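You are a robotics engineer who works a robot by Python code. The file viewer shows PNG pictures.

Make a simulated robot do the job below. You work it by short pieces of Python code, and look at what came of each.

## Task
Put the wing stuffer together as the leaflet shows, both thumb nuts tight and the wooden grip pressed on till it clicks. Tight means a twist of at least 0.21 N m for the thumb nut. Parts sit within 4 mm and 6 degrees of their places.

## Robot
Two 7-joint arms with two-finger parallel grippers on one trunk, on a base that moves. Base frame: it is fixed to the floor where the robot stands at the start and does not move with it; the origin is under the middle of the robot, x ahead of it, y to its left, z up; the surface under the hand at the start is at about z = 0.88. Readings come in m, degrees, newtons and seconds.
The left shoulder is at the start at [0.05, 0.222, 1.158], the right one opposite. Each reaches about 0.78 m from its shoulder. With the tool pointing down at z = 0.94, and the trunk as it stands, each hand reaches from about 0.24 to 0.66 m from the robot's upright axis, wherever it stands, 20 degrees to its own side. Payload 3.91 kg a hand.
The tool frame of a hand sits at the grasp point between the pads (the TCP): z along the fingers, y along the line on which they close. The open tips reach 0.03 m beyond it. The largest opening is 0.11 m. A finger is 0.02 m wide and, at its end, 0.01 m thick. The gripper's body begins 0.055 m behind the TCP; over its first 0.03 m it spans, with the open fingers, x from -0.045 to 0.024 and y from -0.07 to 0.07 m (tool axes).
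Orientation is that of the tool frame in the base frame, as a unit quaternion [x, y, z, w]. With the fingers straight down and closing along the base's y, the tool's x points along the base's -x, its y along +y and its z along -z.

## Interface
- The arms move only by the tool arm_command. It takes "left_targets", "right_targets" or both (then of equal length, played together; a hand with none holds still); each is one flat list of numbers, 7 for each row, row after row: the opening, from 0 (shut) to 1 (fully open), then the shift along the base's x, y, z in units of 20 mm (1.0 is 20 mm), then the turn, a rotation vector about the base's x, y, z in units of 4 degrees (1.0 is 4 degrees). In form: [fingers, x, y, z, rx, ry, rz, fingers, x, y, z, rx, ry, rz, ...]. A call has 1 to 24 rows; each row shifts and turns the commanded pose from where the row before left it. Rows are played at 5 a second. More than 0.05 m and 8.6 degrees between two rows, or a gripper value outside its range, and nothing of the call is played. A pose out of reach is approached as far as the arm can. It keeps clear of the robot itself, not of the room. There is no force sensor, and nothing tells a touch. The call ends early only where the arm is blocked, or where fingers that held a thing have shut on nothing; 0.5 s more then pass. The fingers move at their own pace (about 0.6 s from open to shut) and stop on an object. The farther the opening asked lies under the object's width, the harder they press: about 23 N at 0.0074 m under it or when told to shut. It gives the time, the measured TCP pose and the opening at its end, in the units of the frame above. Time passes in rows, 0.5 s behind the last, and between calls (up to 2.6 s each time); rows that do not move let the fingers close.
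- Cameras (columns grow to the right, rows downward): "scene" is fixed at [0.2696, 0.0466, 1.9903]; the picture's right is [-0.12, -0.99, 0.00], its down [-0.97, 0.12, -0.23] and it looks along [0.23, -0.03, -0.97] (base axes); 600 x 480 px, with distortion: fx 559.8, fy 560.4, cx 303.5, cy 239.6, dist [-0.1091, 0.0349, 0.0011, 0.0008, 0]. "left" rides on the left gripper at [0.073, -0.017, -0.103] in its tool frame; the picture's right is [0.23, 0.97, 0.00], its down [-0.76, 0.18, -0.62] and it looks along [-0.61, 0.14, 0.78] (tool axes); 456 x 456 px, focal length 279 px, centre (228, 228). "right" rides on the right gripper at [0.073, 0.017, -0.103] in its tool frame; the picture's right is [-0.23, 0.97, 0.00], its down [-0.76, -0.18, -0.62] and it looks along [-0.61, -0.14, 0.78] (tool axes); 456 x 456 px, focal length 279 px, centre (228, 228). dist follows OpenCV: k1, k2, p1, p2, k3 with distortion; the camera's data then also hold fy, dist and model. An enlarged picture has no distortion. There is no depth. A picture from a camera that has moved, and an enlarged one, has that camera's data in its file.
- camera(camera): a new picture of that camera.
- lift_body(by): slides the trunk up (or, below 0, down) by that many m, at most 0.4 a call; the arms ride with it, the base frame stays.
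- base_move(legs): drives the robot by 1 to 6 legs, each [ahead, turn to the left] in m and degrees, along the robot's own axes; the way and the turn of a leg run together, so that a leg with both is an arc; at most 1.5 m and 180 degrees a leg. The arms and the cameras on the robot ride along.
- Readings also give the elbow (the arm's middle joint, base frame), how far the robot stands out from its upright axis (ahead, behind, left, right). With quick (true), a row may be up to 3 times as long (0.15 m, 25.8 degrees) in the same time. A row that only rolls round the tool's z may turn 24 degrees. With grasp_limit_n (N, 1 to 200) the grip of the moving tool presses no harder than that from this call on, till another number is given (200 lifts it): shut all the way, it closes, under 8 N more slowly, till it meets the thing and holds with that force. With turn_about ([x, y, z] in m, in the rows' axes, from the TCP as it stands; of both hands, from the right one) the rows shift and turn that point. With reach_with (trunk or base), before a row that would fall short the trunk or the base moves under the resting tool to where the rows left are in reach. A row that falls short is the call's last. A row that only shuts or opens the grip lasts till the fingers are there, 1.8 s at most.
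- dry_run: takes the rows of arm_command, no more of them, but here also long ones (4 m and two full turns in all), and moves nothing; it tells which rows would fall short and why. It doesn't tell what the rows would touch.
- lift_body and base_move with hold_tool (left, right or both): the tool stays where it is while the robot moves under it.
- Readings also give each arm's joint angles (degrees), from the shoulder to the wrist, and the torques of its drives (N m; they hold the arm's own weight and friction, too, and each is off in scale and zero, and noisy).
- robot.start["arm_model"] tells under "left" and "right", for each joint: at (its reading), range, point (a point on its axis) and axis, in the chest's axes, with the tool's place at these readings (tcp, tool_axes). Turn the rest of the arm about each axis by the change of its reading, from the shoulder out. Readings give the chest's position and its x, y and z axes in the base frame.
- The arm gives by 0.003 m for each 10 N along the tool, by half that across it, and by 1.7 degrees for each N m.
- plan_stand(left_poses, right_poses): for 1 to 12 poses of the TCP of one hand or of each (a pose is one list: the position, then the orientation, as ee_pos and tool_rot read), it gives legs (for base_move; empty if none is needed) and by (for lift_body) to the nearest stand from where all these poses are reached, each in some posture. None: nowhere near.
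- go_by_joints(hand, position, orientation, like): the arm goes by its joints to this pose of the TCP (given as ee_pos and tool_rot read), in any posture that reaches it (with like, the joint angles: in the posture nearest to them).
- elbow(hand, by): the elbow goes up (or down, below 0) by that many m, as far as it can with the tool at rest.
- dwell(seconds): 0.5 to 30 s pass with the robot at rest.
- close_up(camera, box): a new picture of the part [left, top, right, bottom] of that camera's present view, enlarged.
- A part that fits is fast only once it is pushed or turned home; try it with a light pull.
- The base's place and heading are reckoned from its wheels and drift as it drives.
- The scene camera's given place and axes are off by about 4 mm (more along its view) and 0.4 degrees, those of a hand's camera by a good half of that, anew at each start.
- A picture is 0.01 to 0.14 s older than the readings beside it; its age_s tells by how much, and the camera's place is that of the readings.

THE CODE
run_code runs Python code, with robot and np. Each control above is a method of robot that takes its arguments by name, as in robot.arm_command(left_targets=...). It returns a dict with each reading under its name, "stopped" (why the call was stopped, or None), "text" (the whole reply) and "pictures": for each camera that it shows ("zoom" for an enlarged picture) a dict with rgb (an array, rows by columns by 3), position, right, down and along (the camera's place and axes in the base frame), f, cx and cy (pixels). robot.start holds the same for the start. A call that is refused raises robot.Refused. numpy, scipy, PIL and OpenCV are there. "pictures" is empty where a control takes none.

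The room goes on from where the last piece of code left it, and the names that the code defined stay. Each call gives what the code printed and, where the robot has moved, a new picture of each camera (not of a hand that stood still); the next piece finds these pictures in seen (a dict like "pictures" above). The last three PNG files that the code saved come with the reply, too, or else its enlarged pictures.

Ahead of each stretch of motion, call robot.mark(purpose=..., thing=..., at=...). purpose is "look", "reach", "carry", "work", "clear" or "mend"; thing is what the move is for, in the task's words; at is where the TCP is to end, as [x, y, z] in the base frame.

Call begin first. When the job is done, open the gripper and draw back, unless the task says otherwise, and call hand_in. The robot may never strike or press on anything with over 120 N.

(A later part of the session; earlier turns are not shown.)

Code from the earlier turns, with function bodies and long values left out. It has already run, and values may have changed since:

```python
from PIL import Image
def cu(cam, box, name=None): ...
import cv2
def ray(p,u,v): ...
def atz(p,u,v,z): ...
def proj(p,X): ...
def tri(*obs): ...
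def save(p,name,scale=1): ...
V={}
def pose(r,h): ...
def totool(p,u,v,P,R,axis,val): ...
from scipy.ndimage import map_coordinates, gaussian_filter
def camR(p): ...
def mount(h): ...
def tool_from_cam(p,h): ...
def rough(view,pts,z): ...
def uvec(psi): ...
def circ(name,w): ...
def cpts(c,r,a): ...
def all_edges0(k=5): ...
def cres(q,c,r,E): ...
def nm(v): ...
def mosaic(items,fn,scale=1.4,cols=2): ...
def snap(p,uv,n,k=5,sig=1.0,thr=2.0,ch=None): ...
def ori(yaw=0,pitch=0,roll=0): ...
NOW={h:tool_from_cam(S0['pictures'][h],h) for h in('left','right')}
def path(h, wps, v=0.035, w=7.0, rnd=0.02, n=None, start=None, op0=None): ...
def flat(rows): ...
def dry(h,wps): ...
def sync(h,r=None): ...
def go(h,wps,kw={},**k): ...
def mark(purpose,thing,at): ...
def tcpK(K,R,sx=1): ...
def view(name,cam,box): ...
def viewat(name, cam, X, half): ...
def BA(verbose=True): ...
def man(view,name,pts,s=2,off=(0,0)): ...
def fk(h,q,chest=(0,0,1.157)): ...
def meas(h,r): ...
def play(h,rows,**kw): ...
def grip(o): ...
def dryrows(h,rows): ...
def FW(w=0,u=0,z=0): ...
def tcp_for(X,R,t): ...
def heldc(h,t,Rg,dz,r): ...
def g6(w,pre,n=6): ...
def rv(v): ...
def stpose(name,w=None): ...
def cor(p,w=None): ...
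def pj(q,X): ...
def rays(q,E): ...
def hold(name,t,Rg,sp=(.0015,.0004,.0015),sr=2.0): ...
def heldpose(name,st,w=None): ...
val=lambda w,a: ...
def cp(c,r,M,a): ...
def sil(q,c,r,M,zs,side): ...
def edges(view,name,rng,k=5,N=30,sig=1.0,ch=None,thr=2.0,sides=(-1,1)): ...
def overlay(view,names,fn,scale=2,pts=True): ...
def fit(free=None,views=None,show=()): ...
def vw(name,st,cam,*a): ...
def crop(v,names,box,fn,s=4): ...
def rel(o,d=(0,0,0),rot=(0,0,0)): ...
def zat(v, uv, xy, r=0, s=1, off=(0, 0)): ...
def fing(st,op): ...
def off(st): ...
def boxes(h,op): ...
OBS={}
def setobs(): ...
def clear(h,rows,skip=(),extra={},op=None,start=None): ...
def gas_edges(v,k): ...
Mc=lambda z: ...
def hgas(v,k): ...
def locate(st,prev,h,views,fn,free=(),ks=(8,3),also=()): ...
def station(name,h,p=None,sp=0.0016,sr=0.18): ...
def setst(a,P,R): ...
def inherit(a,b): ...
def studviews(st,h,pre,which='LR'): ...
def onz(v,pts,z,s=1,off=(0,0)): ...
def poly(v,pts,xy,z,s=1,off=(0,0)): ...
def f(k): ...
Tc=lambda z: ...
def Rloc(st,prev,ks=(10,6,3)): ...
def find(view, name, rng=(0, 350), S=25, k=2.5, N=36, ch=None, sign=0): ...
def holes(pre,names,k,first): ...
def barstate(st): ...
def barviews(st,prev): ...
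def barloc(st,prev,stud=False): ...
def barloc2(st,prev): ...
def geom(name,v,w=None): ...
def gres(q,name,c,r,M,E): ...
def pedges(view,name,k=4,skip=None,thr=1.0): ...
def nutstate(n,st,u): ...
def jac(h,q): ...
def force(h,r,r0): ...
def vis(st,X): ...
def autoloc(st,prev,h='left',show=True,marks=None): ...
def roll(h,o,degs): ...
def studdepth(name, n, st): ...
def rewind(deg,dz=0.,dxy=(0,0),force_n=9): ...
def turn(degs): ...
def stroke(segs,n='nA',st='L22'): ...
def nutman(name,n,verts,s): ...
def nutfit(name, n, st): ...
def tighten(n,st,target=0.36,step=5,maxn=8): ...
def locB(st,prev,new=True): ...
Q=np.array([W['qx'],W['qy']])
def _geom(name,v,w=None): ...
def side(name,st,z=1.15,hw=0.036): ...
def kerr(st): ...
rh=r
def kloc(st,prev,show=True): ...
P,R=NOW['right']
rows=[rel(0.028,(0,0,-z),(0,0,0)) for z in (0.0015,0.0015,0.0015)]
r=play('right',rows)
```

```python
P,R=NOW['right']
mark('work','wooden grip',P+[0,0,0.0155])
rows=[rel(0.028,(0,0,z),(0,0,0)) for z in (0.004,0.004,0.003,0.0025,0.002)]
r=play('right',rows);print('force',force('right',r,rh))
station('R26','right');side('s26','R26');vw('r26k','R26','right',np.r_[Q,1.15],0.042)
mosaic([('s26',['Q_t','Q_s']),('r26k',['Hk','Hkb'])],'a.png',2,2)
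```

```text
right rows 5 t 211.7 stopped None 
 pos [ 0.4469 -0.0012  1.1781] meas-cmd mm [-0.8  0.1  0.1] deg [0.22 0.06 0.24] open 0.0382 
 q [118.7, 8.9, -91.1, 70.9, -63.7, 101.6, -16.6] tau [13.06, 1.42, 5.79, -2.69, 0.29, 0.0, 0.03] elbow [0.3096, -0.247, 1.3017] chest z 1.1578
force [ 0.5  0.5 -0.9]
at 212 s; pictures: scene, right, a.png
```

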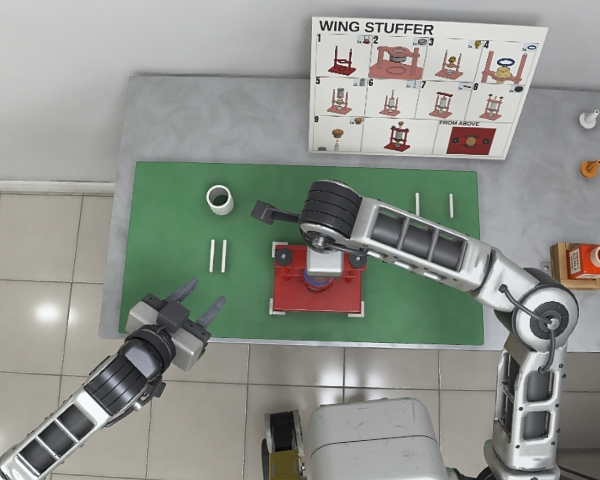

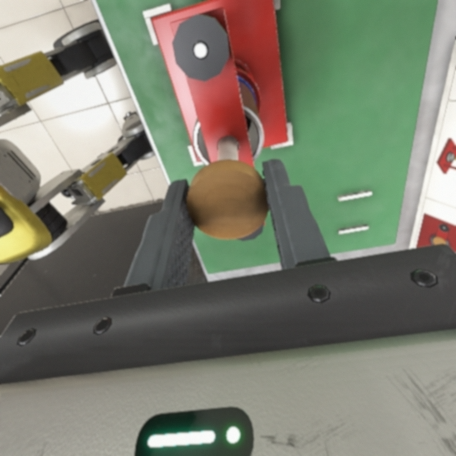

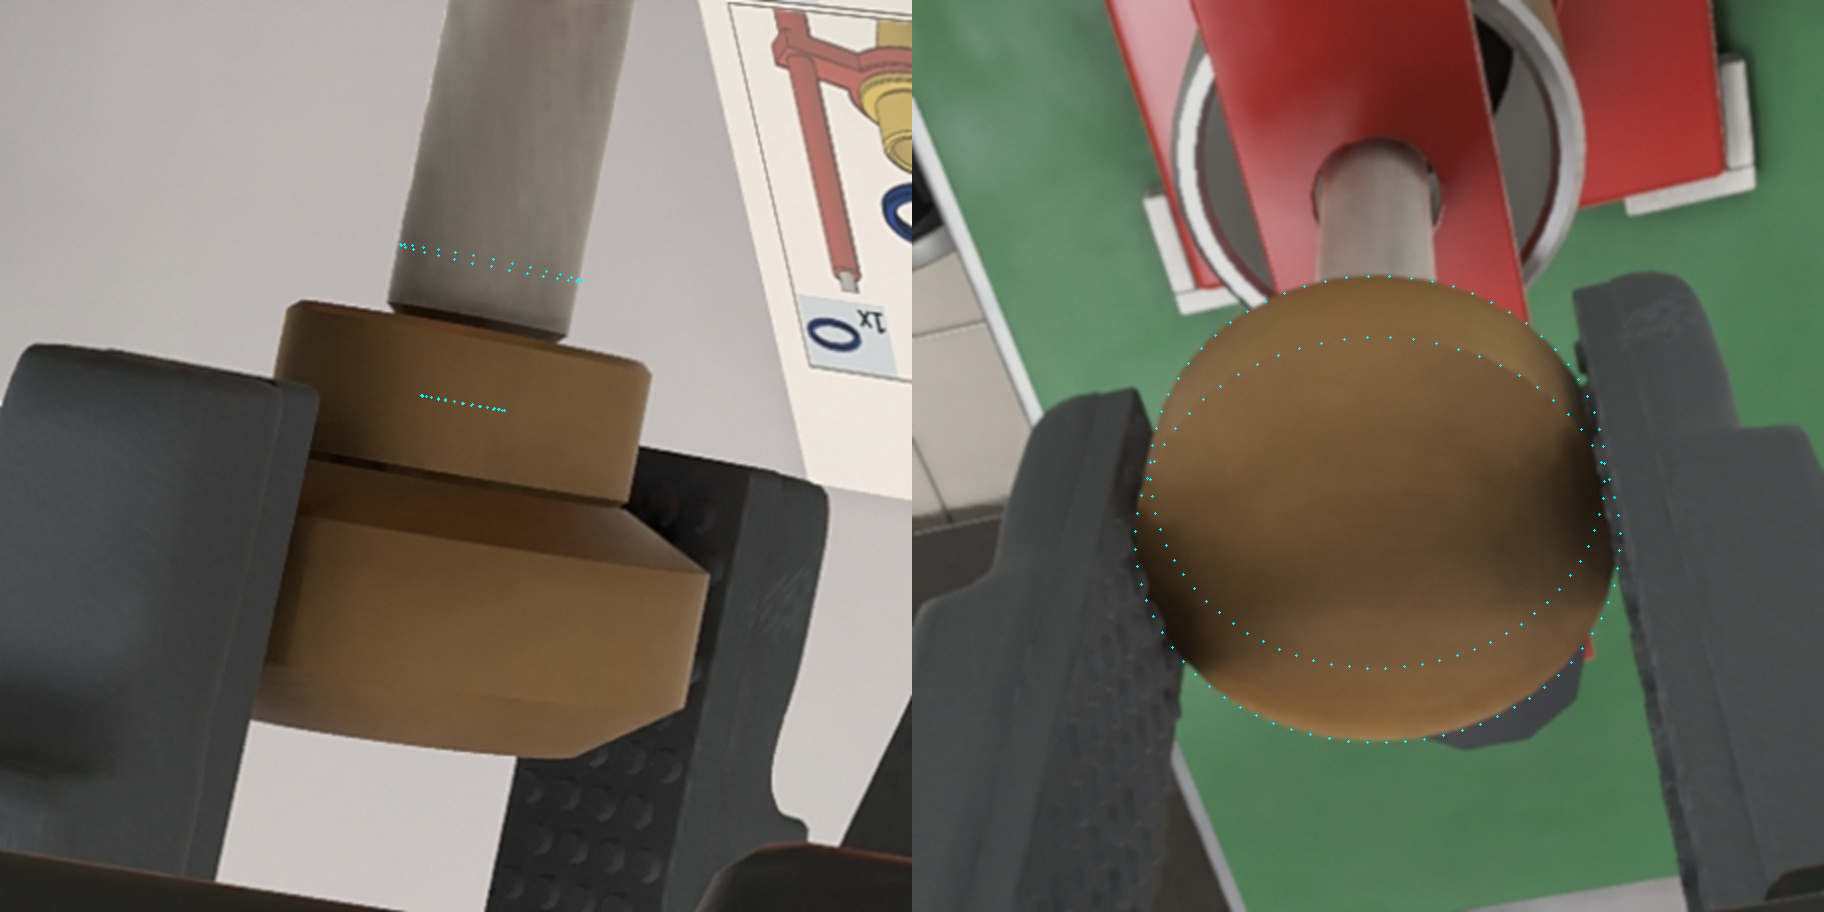

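```python
P,R=NOW['right']
mark('work','wooden grip',P+[0,0,-0.005])
rows=[rel(0.028,(-0.0001,0,-z),(0,0,0)) for z in (0.002,0.002,0.0016)]
r=play('right',rows);print('force',force('right',r,rh))
side('s27','R26')
P,R=NOW['right'];tgt=np.array([0.42,-0.24,1.22])
OBS['knob']=(Q,1.135,1.17,0.02)
rows=np.vstack([grip(0.06),path('right',[(P+[0,0,0.058],None,0.06),(tgt,ori(-80),0.06)],v=0.033,op0=0.06/0.11,rnd=0.02)])
txt=robot.dry_run(right_targets=flat(rows))['text'];print(txt)
clear('right',rows)
if 'every row' in txt and not r['stopped']:
    mark('clear','wooden grip',tgt)
    r=play('right',rows)
side('s28','R26')
mosaic([('s27',['Q_t','Q_s']),('s28',['Q_t','Q_s'])],'a.png',2,2)
vw('fin','L27','left',[0,0,260,260]);Image.fromarray(V['fin']['rgb'][::-1,::-1]).resize((1100,1100),Image.BICUBIC).save('b.png')
```

```text
right rows 3 t 212.5 stopped None 
 pos [ 0.4473 -0.0014  1.1738] meas-cmd mm [-0.2 -0.1  1.4] deg [ 0.15 -0.01  0.22] open 0.0382 
 q [119.1, 9.1, -92.8, 71.9, -62.8, 100.1, -16.5] tau [11.82, 2.07, 5.66, -2.1, 0.29, -0.16, 0.08] elbow [0.3117, -0.249, 1.3024] chest z 1.1581
force [ 0.3 -0.   1. ]
every row is in reach
clearance mm: {'rod': (23, 'f-', 0), 'knob': (10, 'f-', 0)}
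right rows 12 t 215.5 stopped None 
 pos [ 0.4185 -0.2418  1.2201] meas-cmd mm [-1.5 -1.8  0.1] deg [ 0.16 -0.01  0.12] open 0.0603 
 q [135.5, 44.9, -106.2, 88.5, -58.4, 107.4, -56.0] tau [9.63, -3.76, 5.79, -2.53, 0.17, -0.05, 0.1] elbow [0.21, -0.4181, 1.3141] chest z 1.1573
at 216 s; pictures: scene, right, a.png, b.png
```

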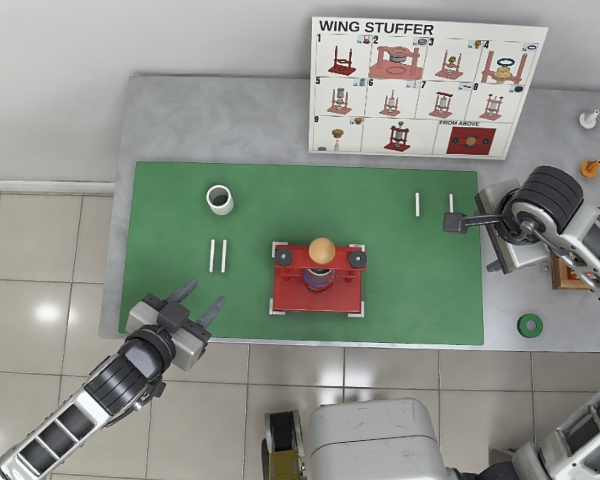

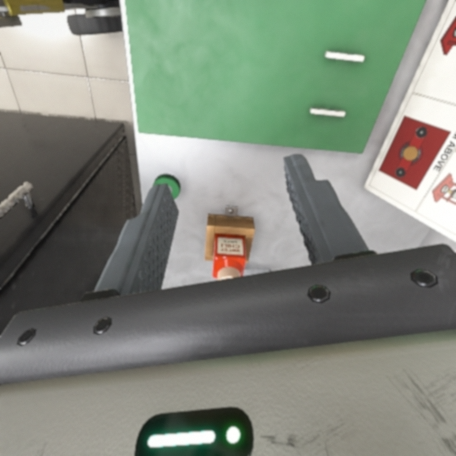

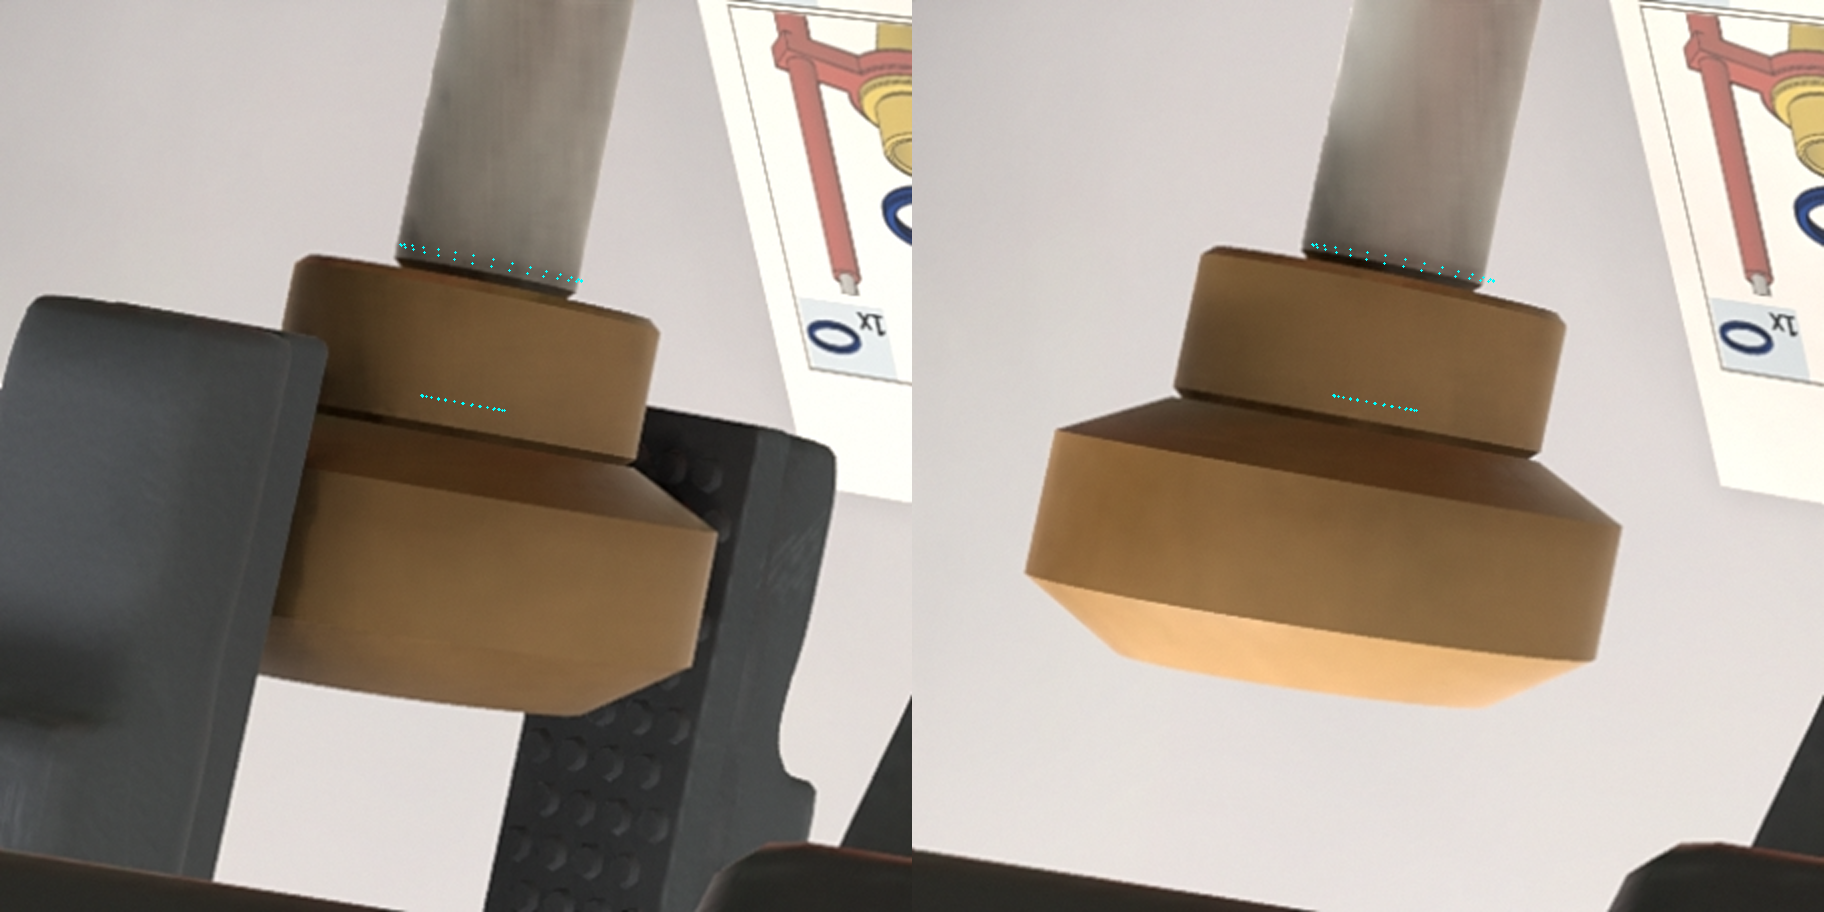

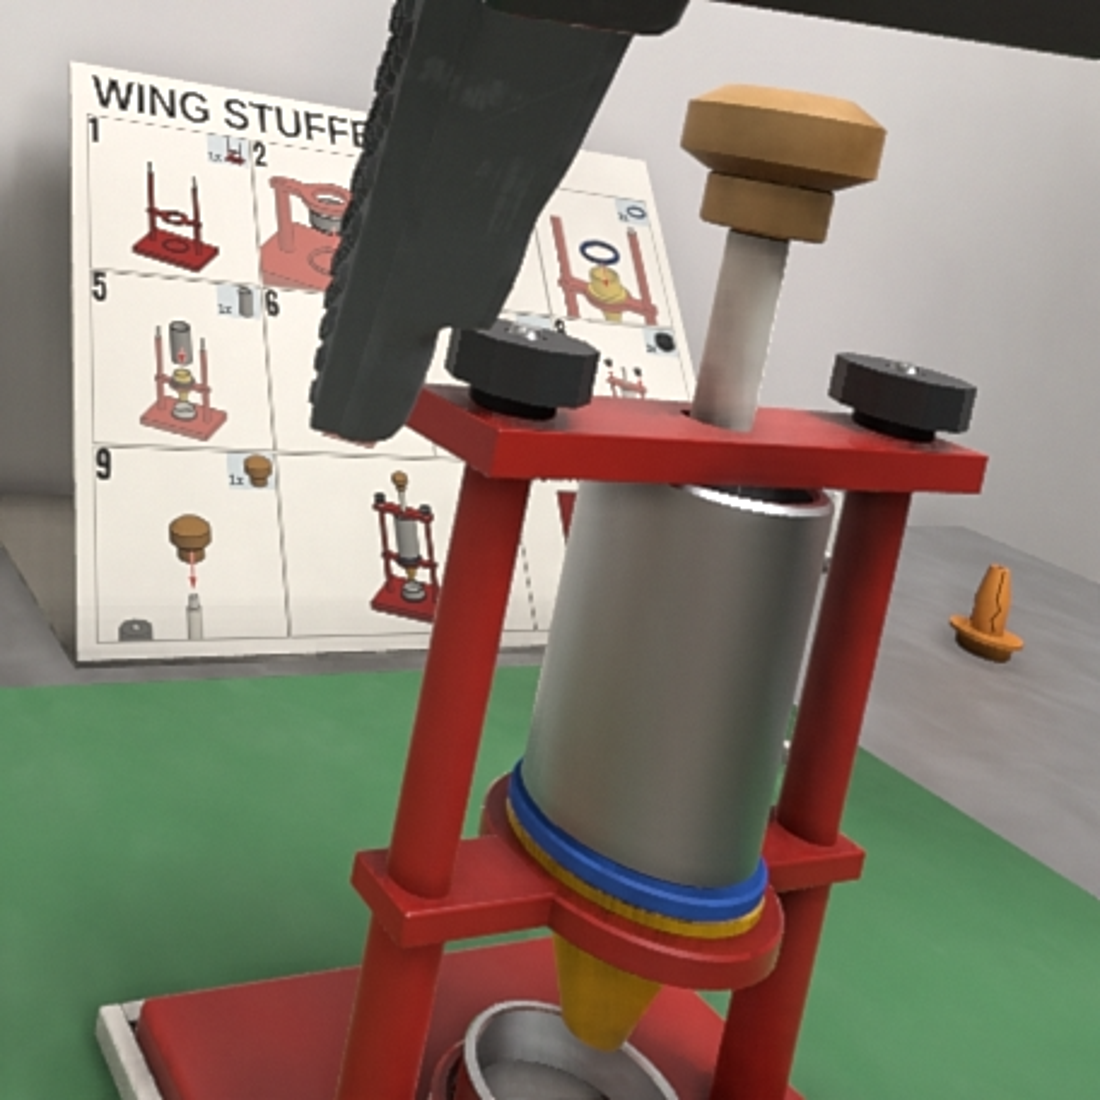

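```python
vw('fL','L27','left',FW(0,0.06,1.095),0.035);vw('fR','L27','left',FW(0,-0.06,1.095),0.035)
Image.fromarray(np.hstack([V[k]['rgb'][::-1,::-1] for k in('l27L','fL','l27R','fR')])).save('a.png')
s=robot.camera(camera='scene')['pictures']['scene']['rgb']
Image.fromarray(np.hstack([robot.start['pictures']['scene']['rgb'],s])).resize((1920,768),Image.BICUBIC).save('b.png')
z=robot.close_up(camera='scene',box=[262,220,378,330])['pictures']['zoom']['rgb'];Image.fromarray(z).resize((z.shape[1]*2,z.shape[0]*2),Image.BICUBIC).save('c.png')
```

```text
at 216 s; pictures: a.png, b.png, c.png
```

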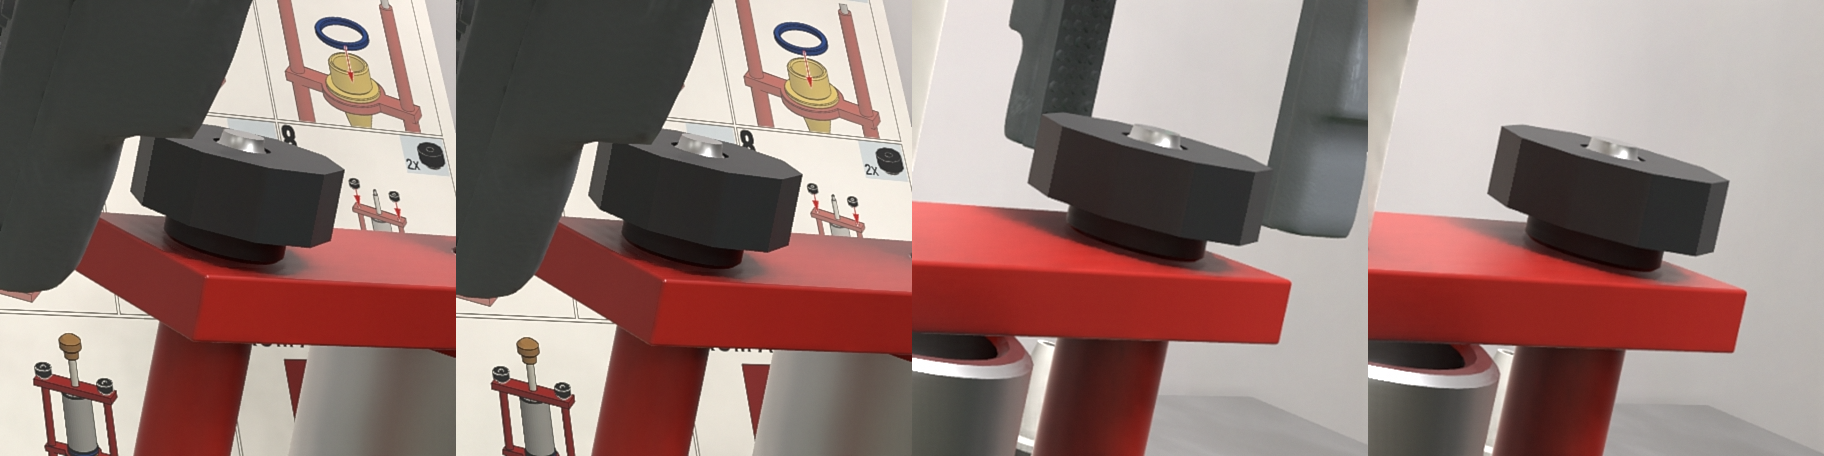

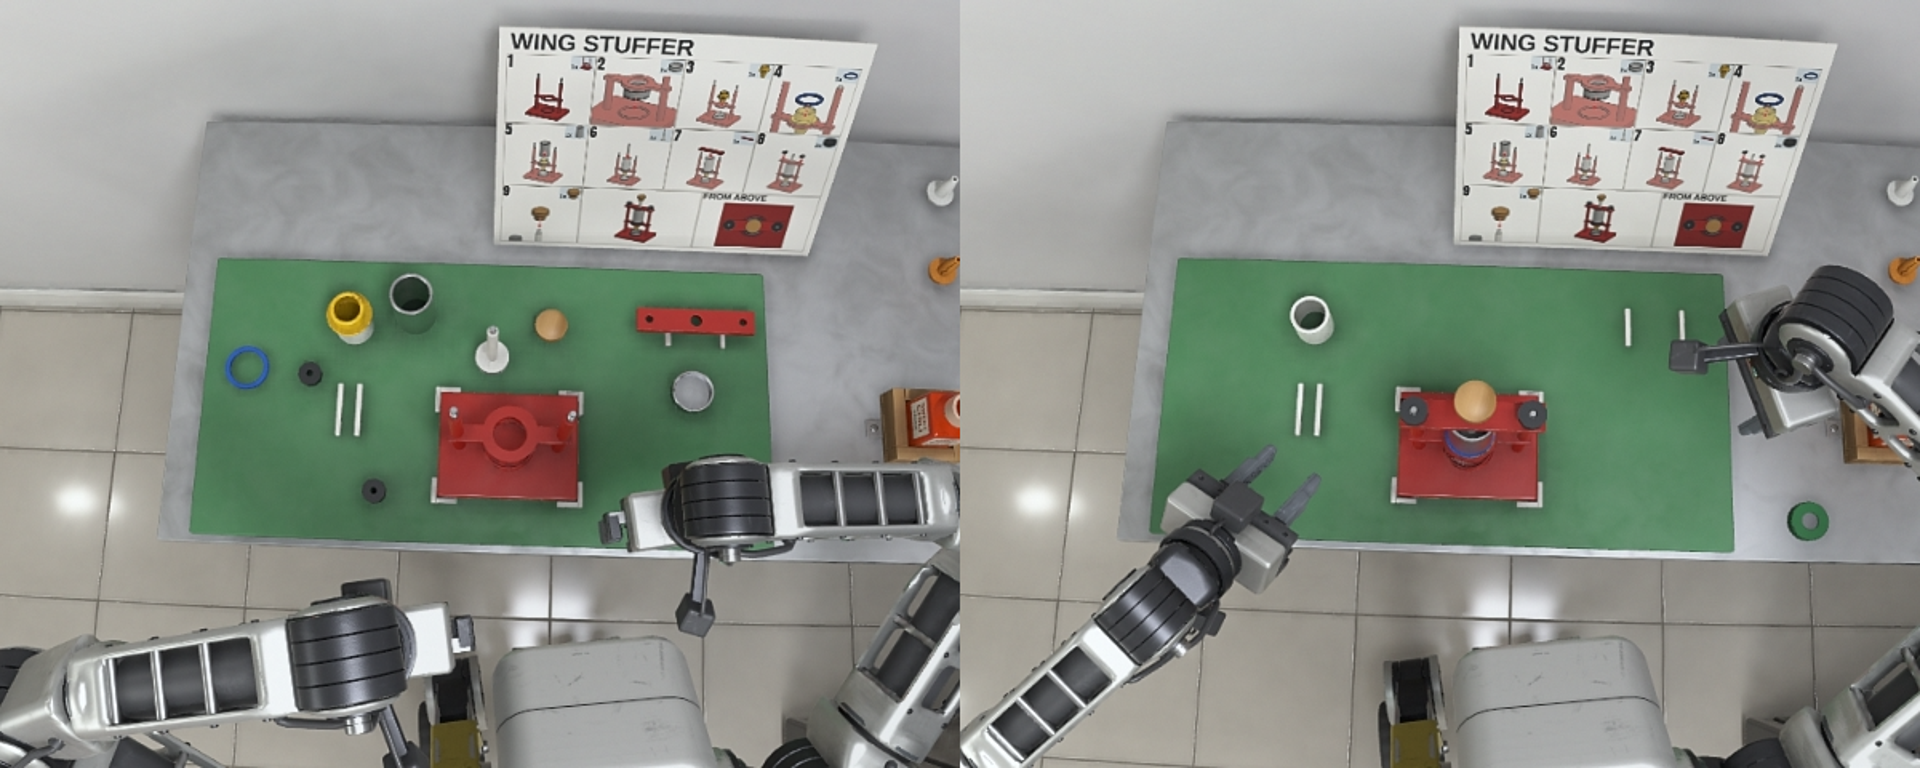

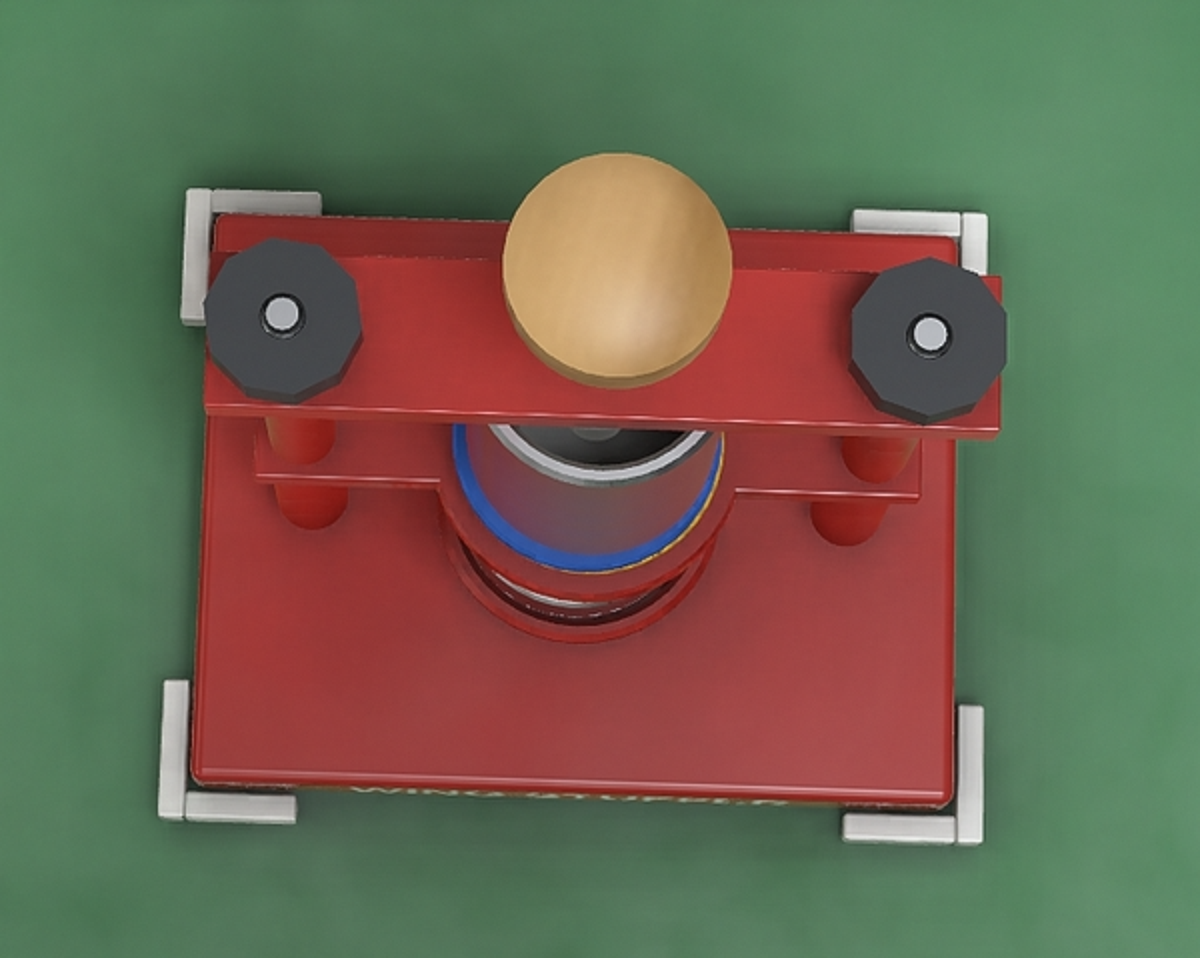

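```python
def enh(k,dx=0,dy=0):
    a=V[k]['rgb'][::-1,::-1][95+dy:275+dy,100+dx:380+dx].astype(float).mean(2)
    a=np.clip((gaussian_filter(a,0.8)-25)/(85-25),0,1)*255
    return cv2.resize(a.astype(np.uint8),None,fx=3.3,fy=3.3,interpolation=cv2.INTER_CUBIC)
Image.fromarray(np.vstack([np.hstack([enh('l27L'),enh('l27R')]),np.hstack([enh('fL',2,4),enh('fR',2,11)])])).save('a.png')
```

```text
at 216 s; pictures: a.png
```

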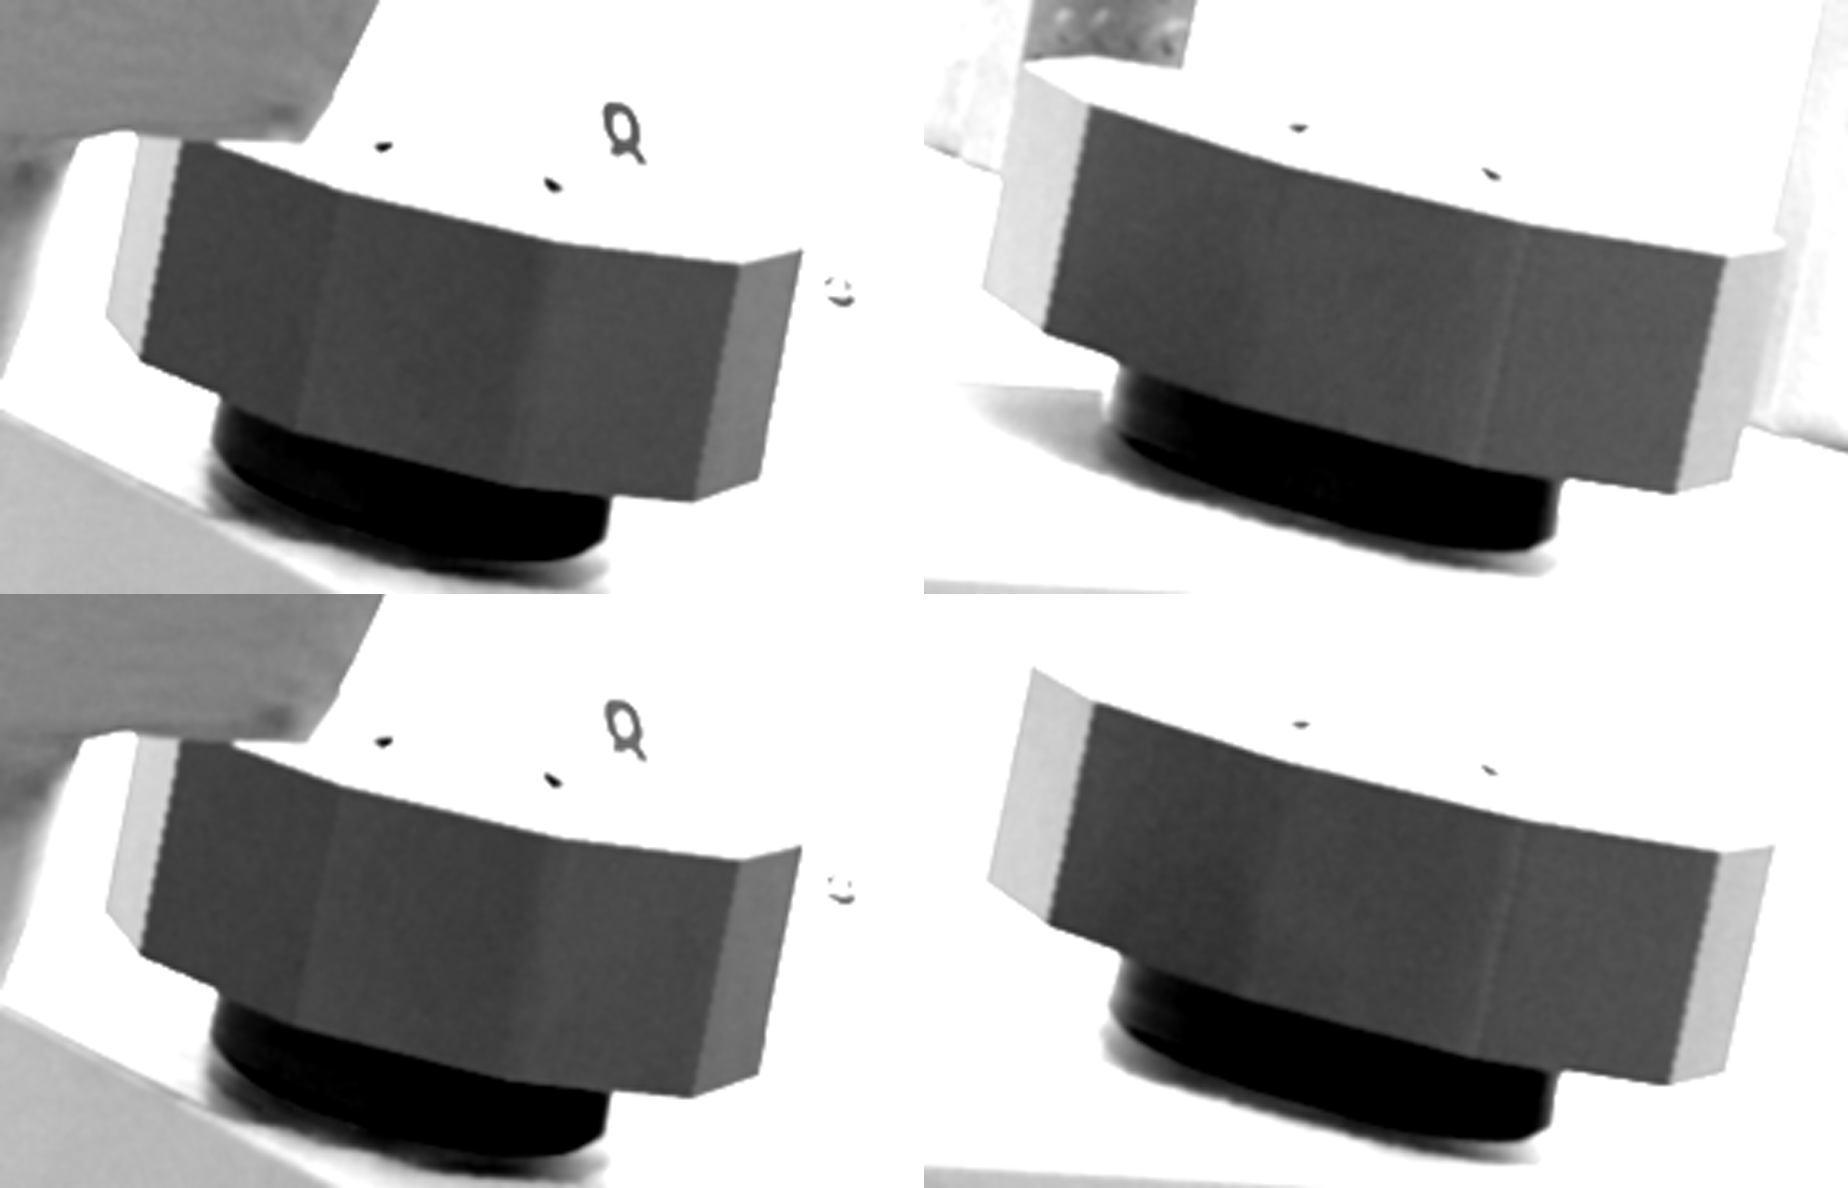

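Request:
hand_in()

```text
Handed in.
```

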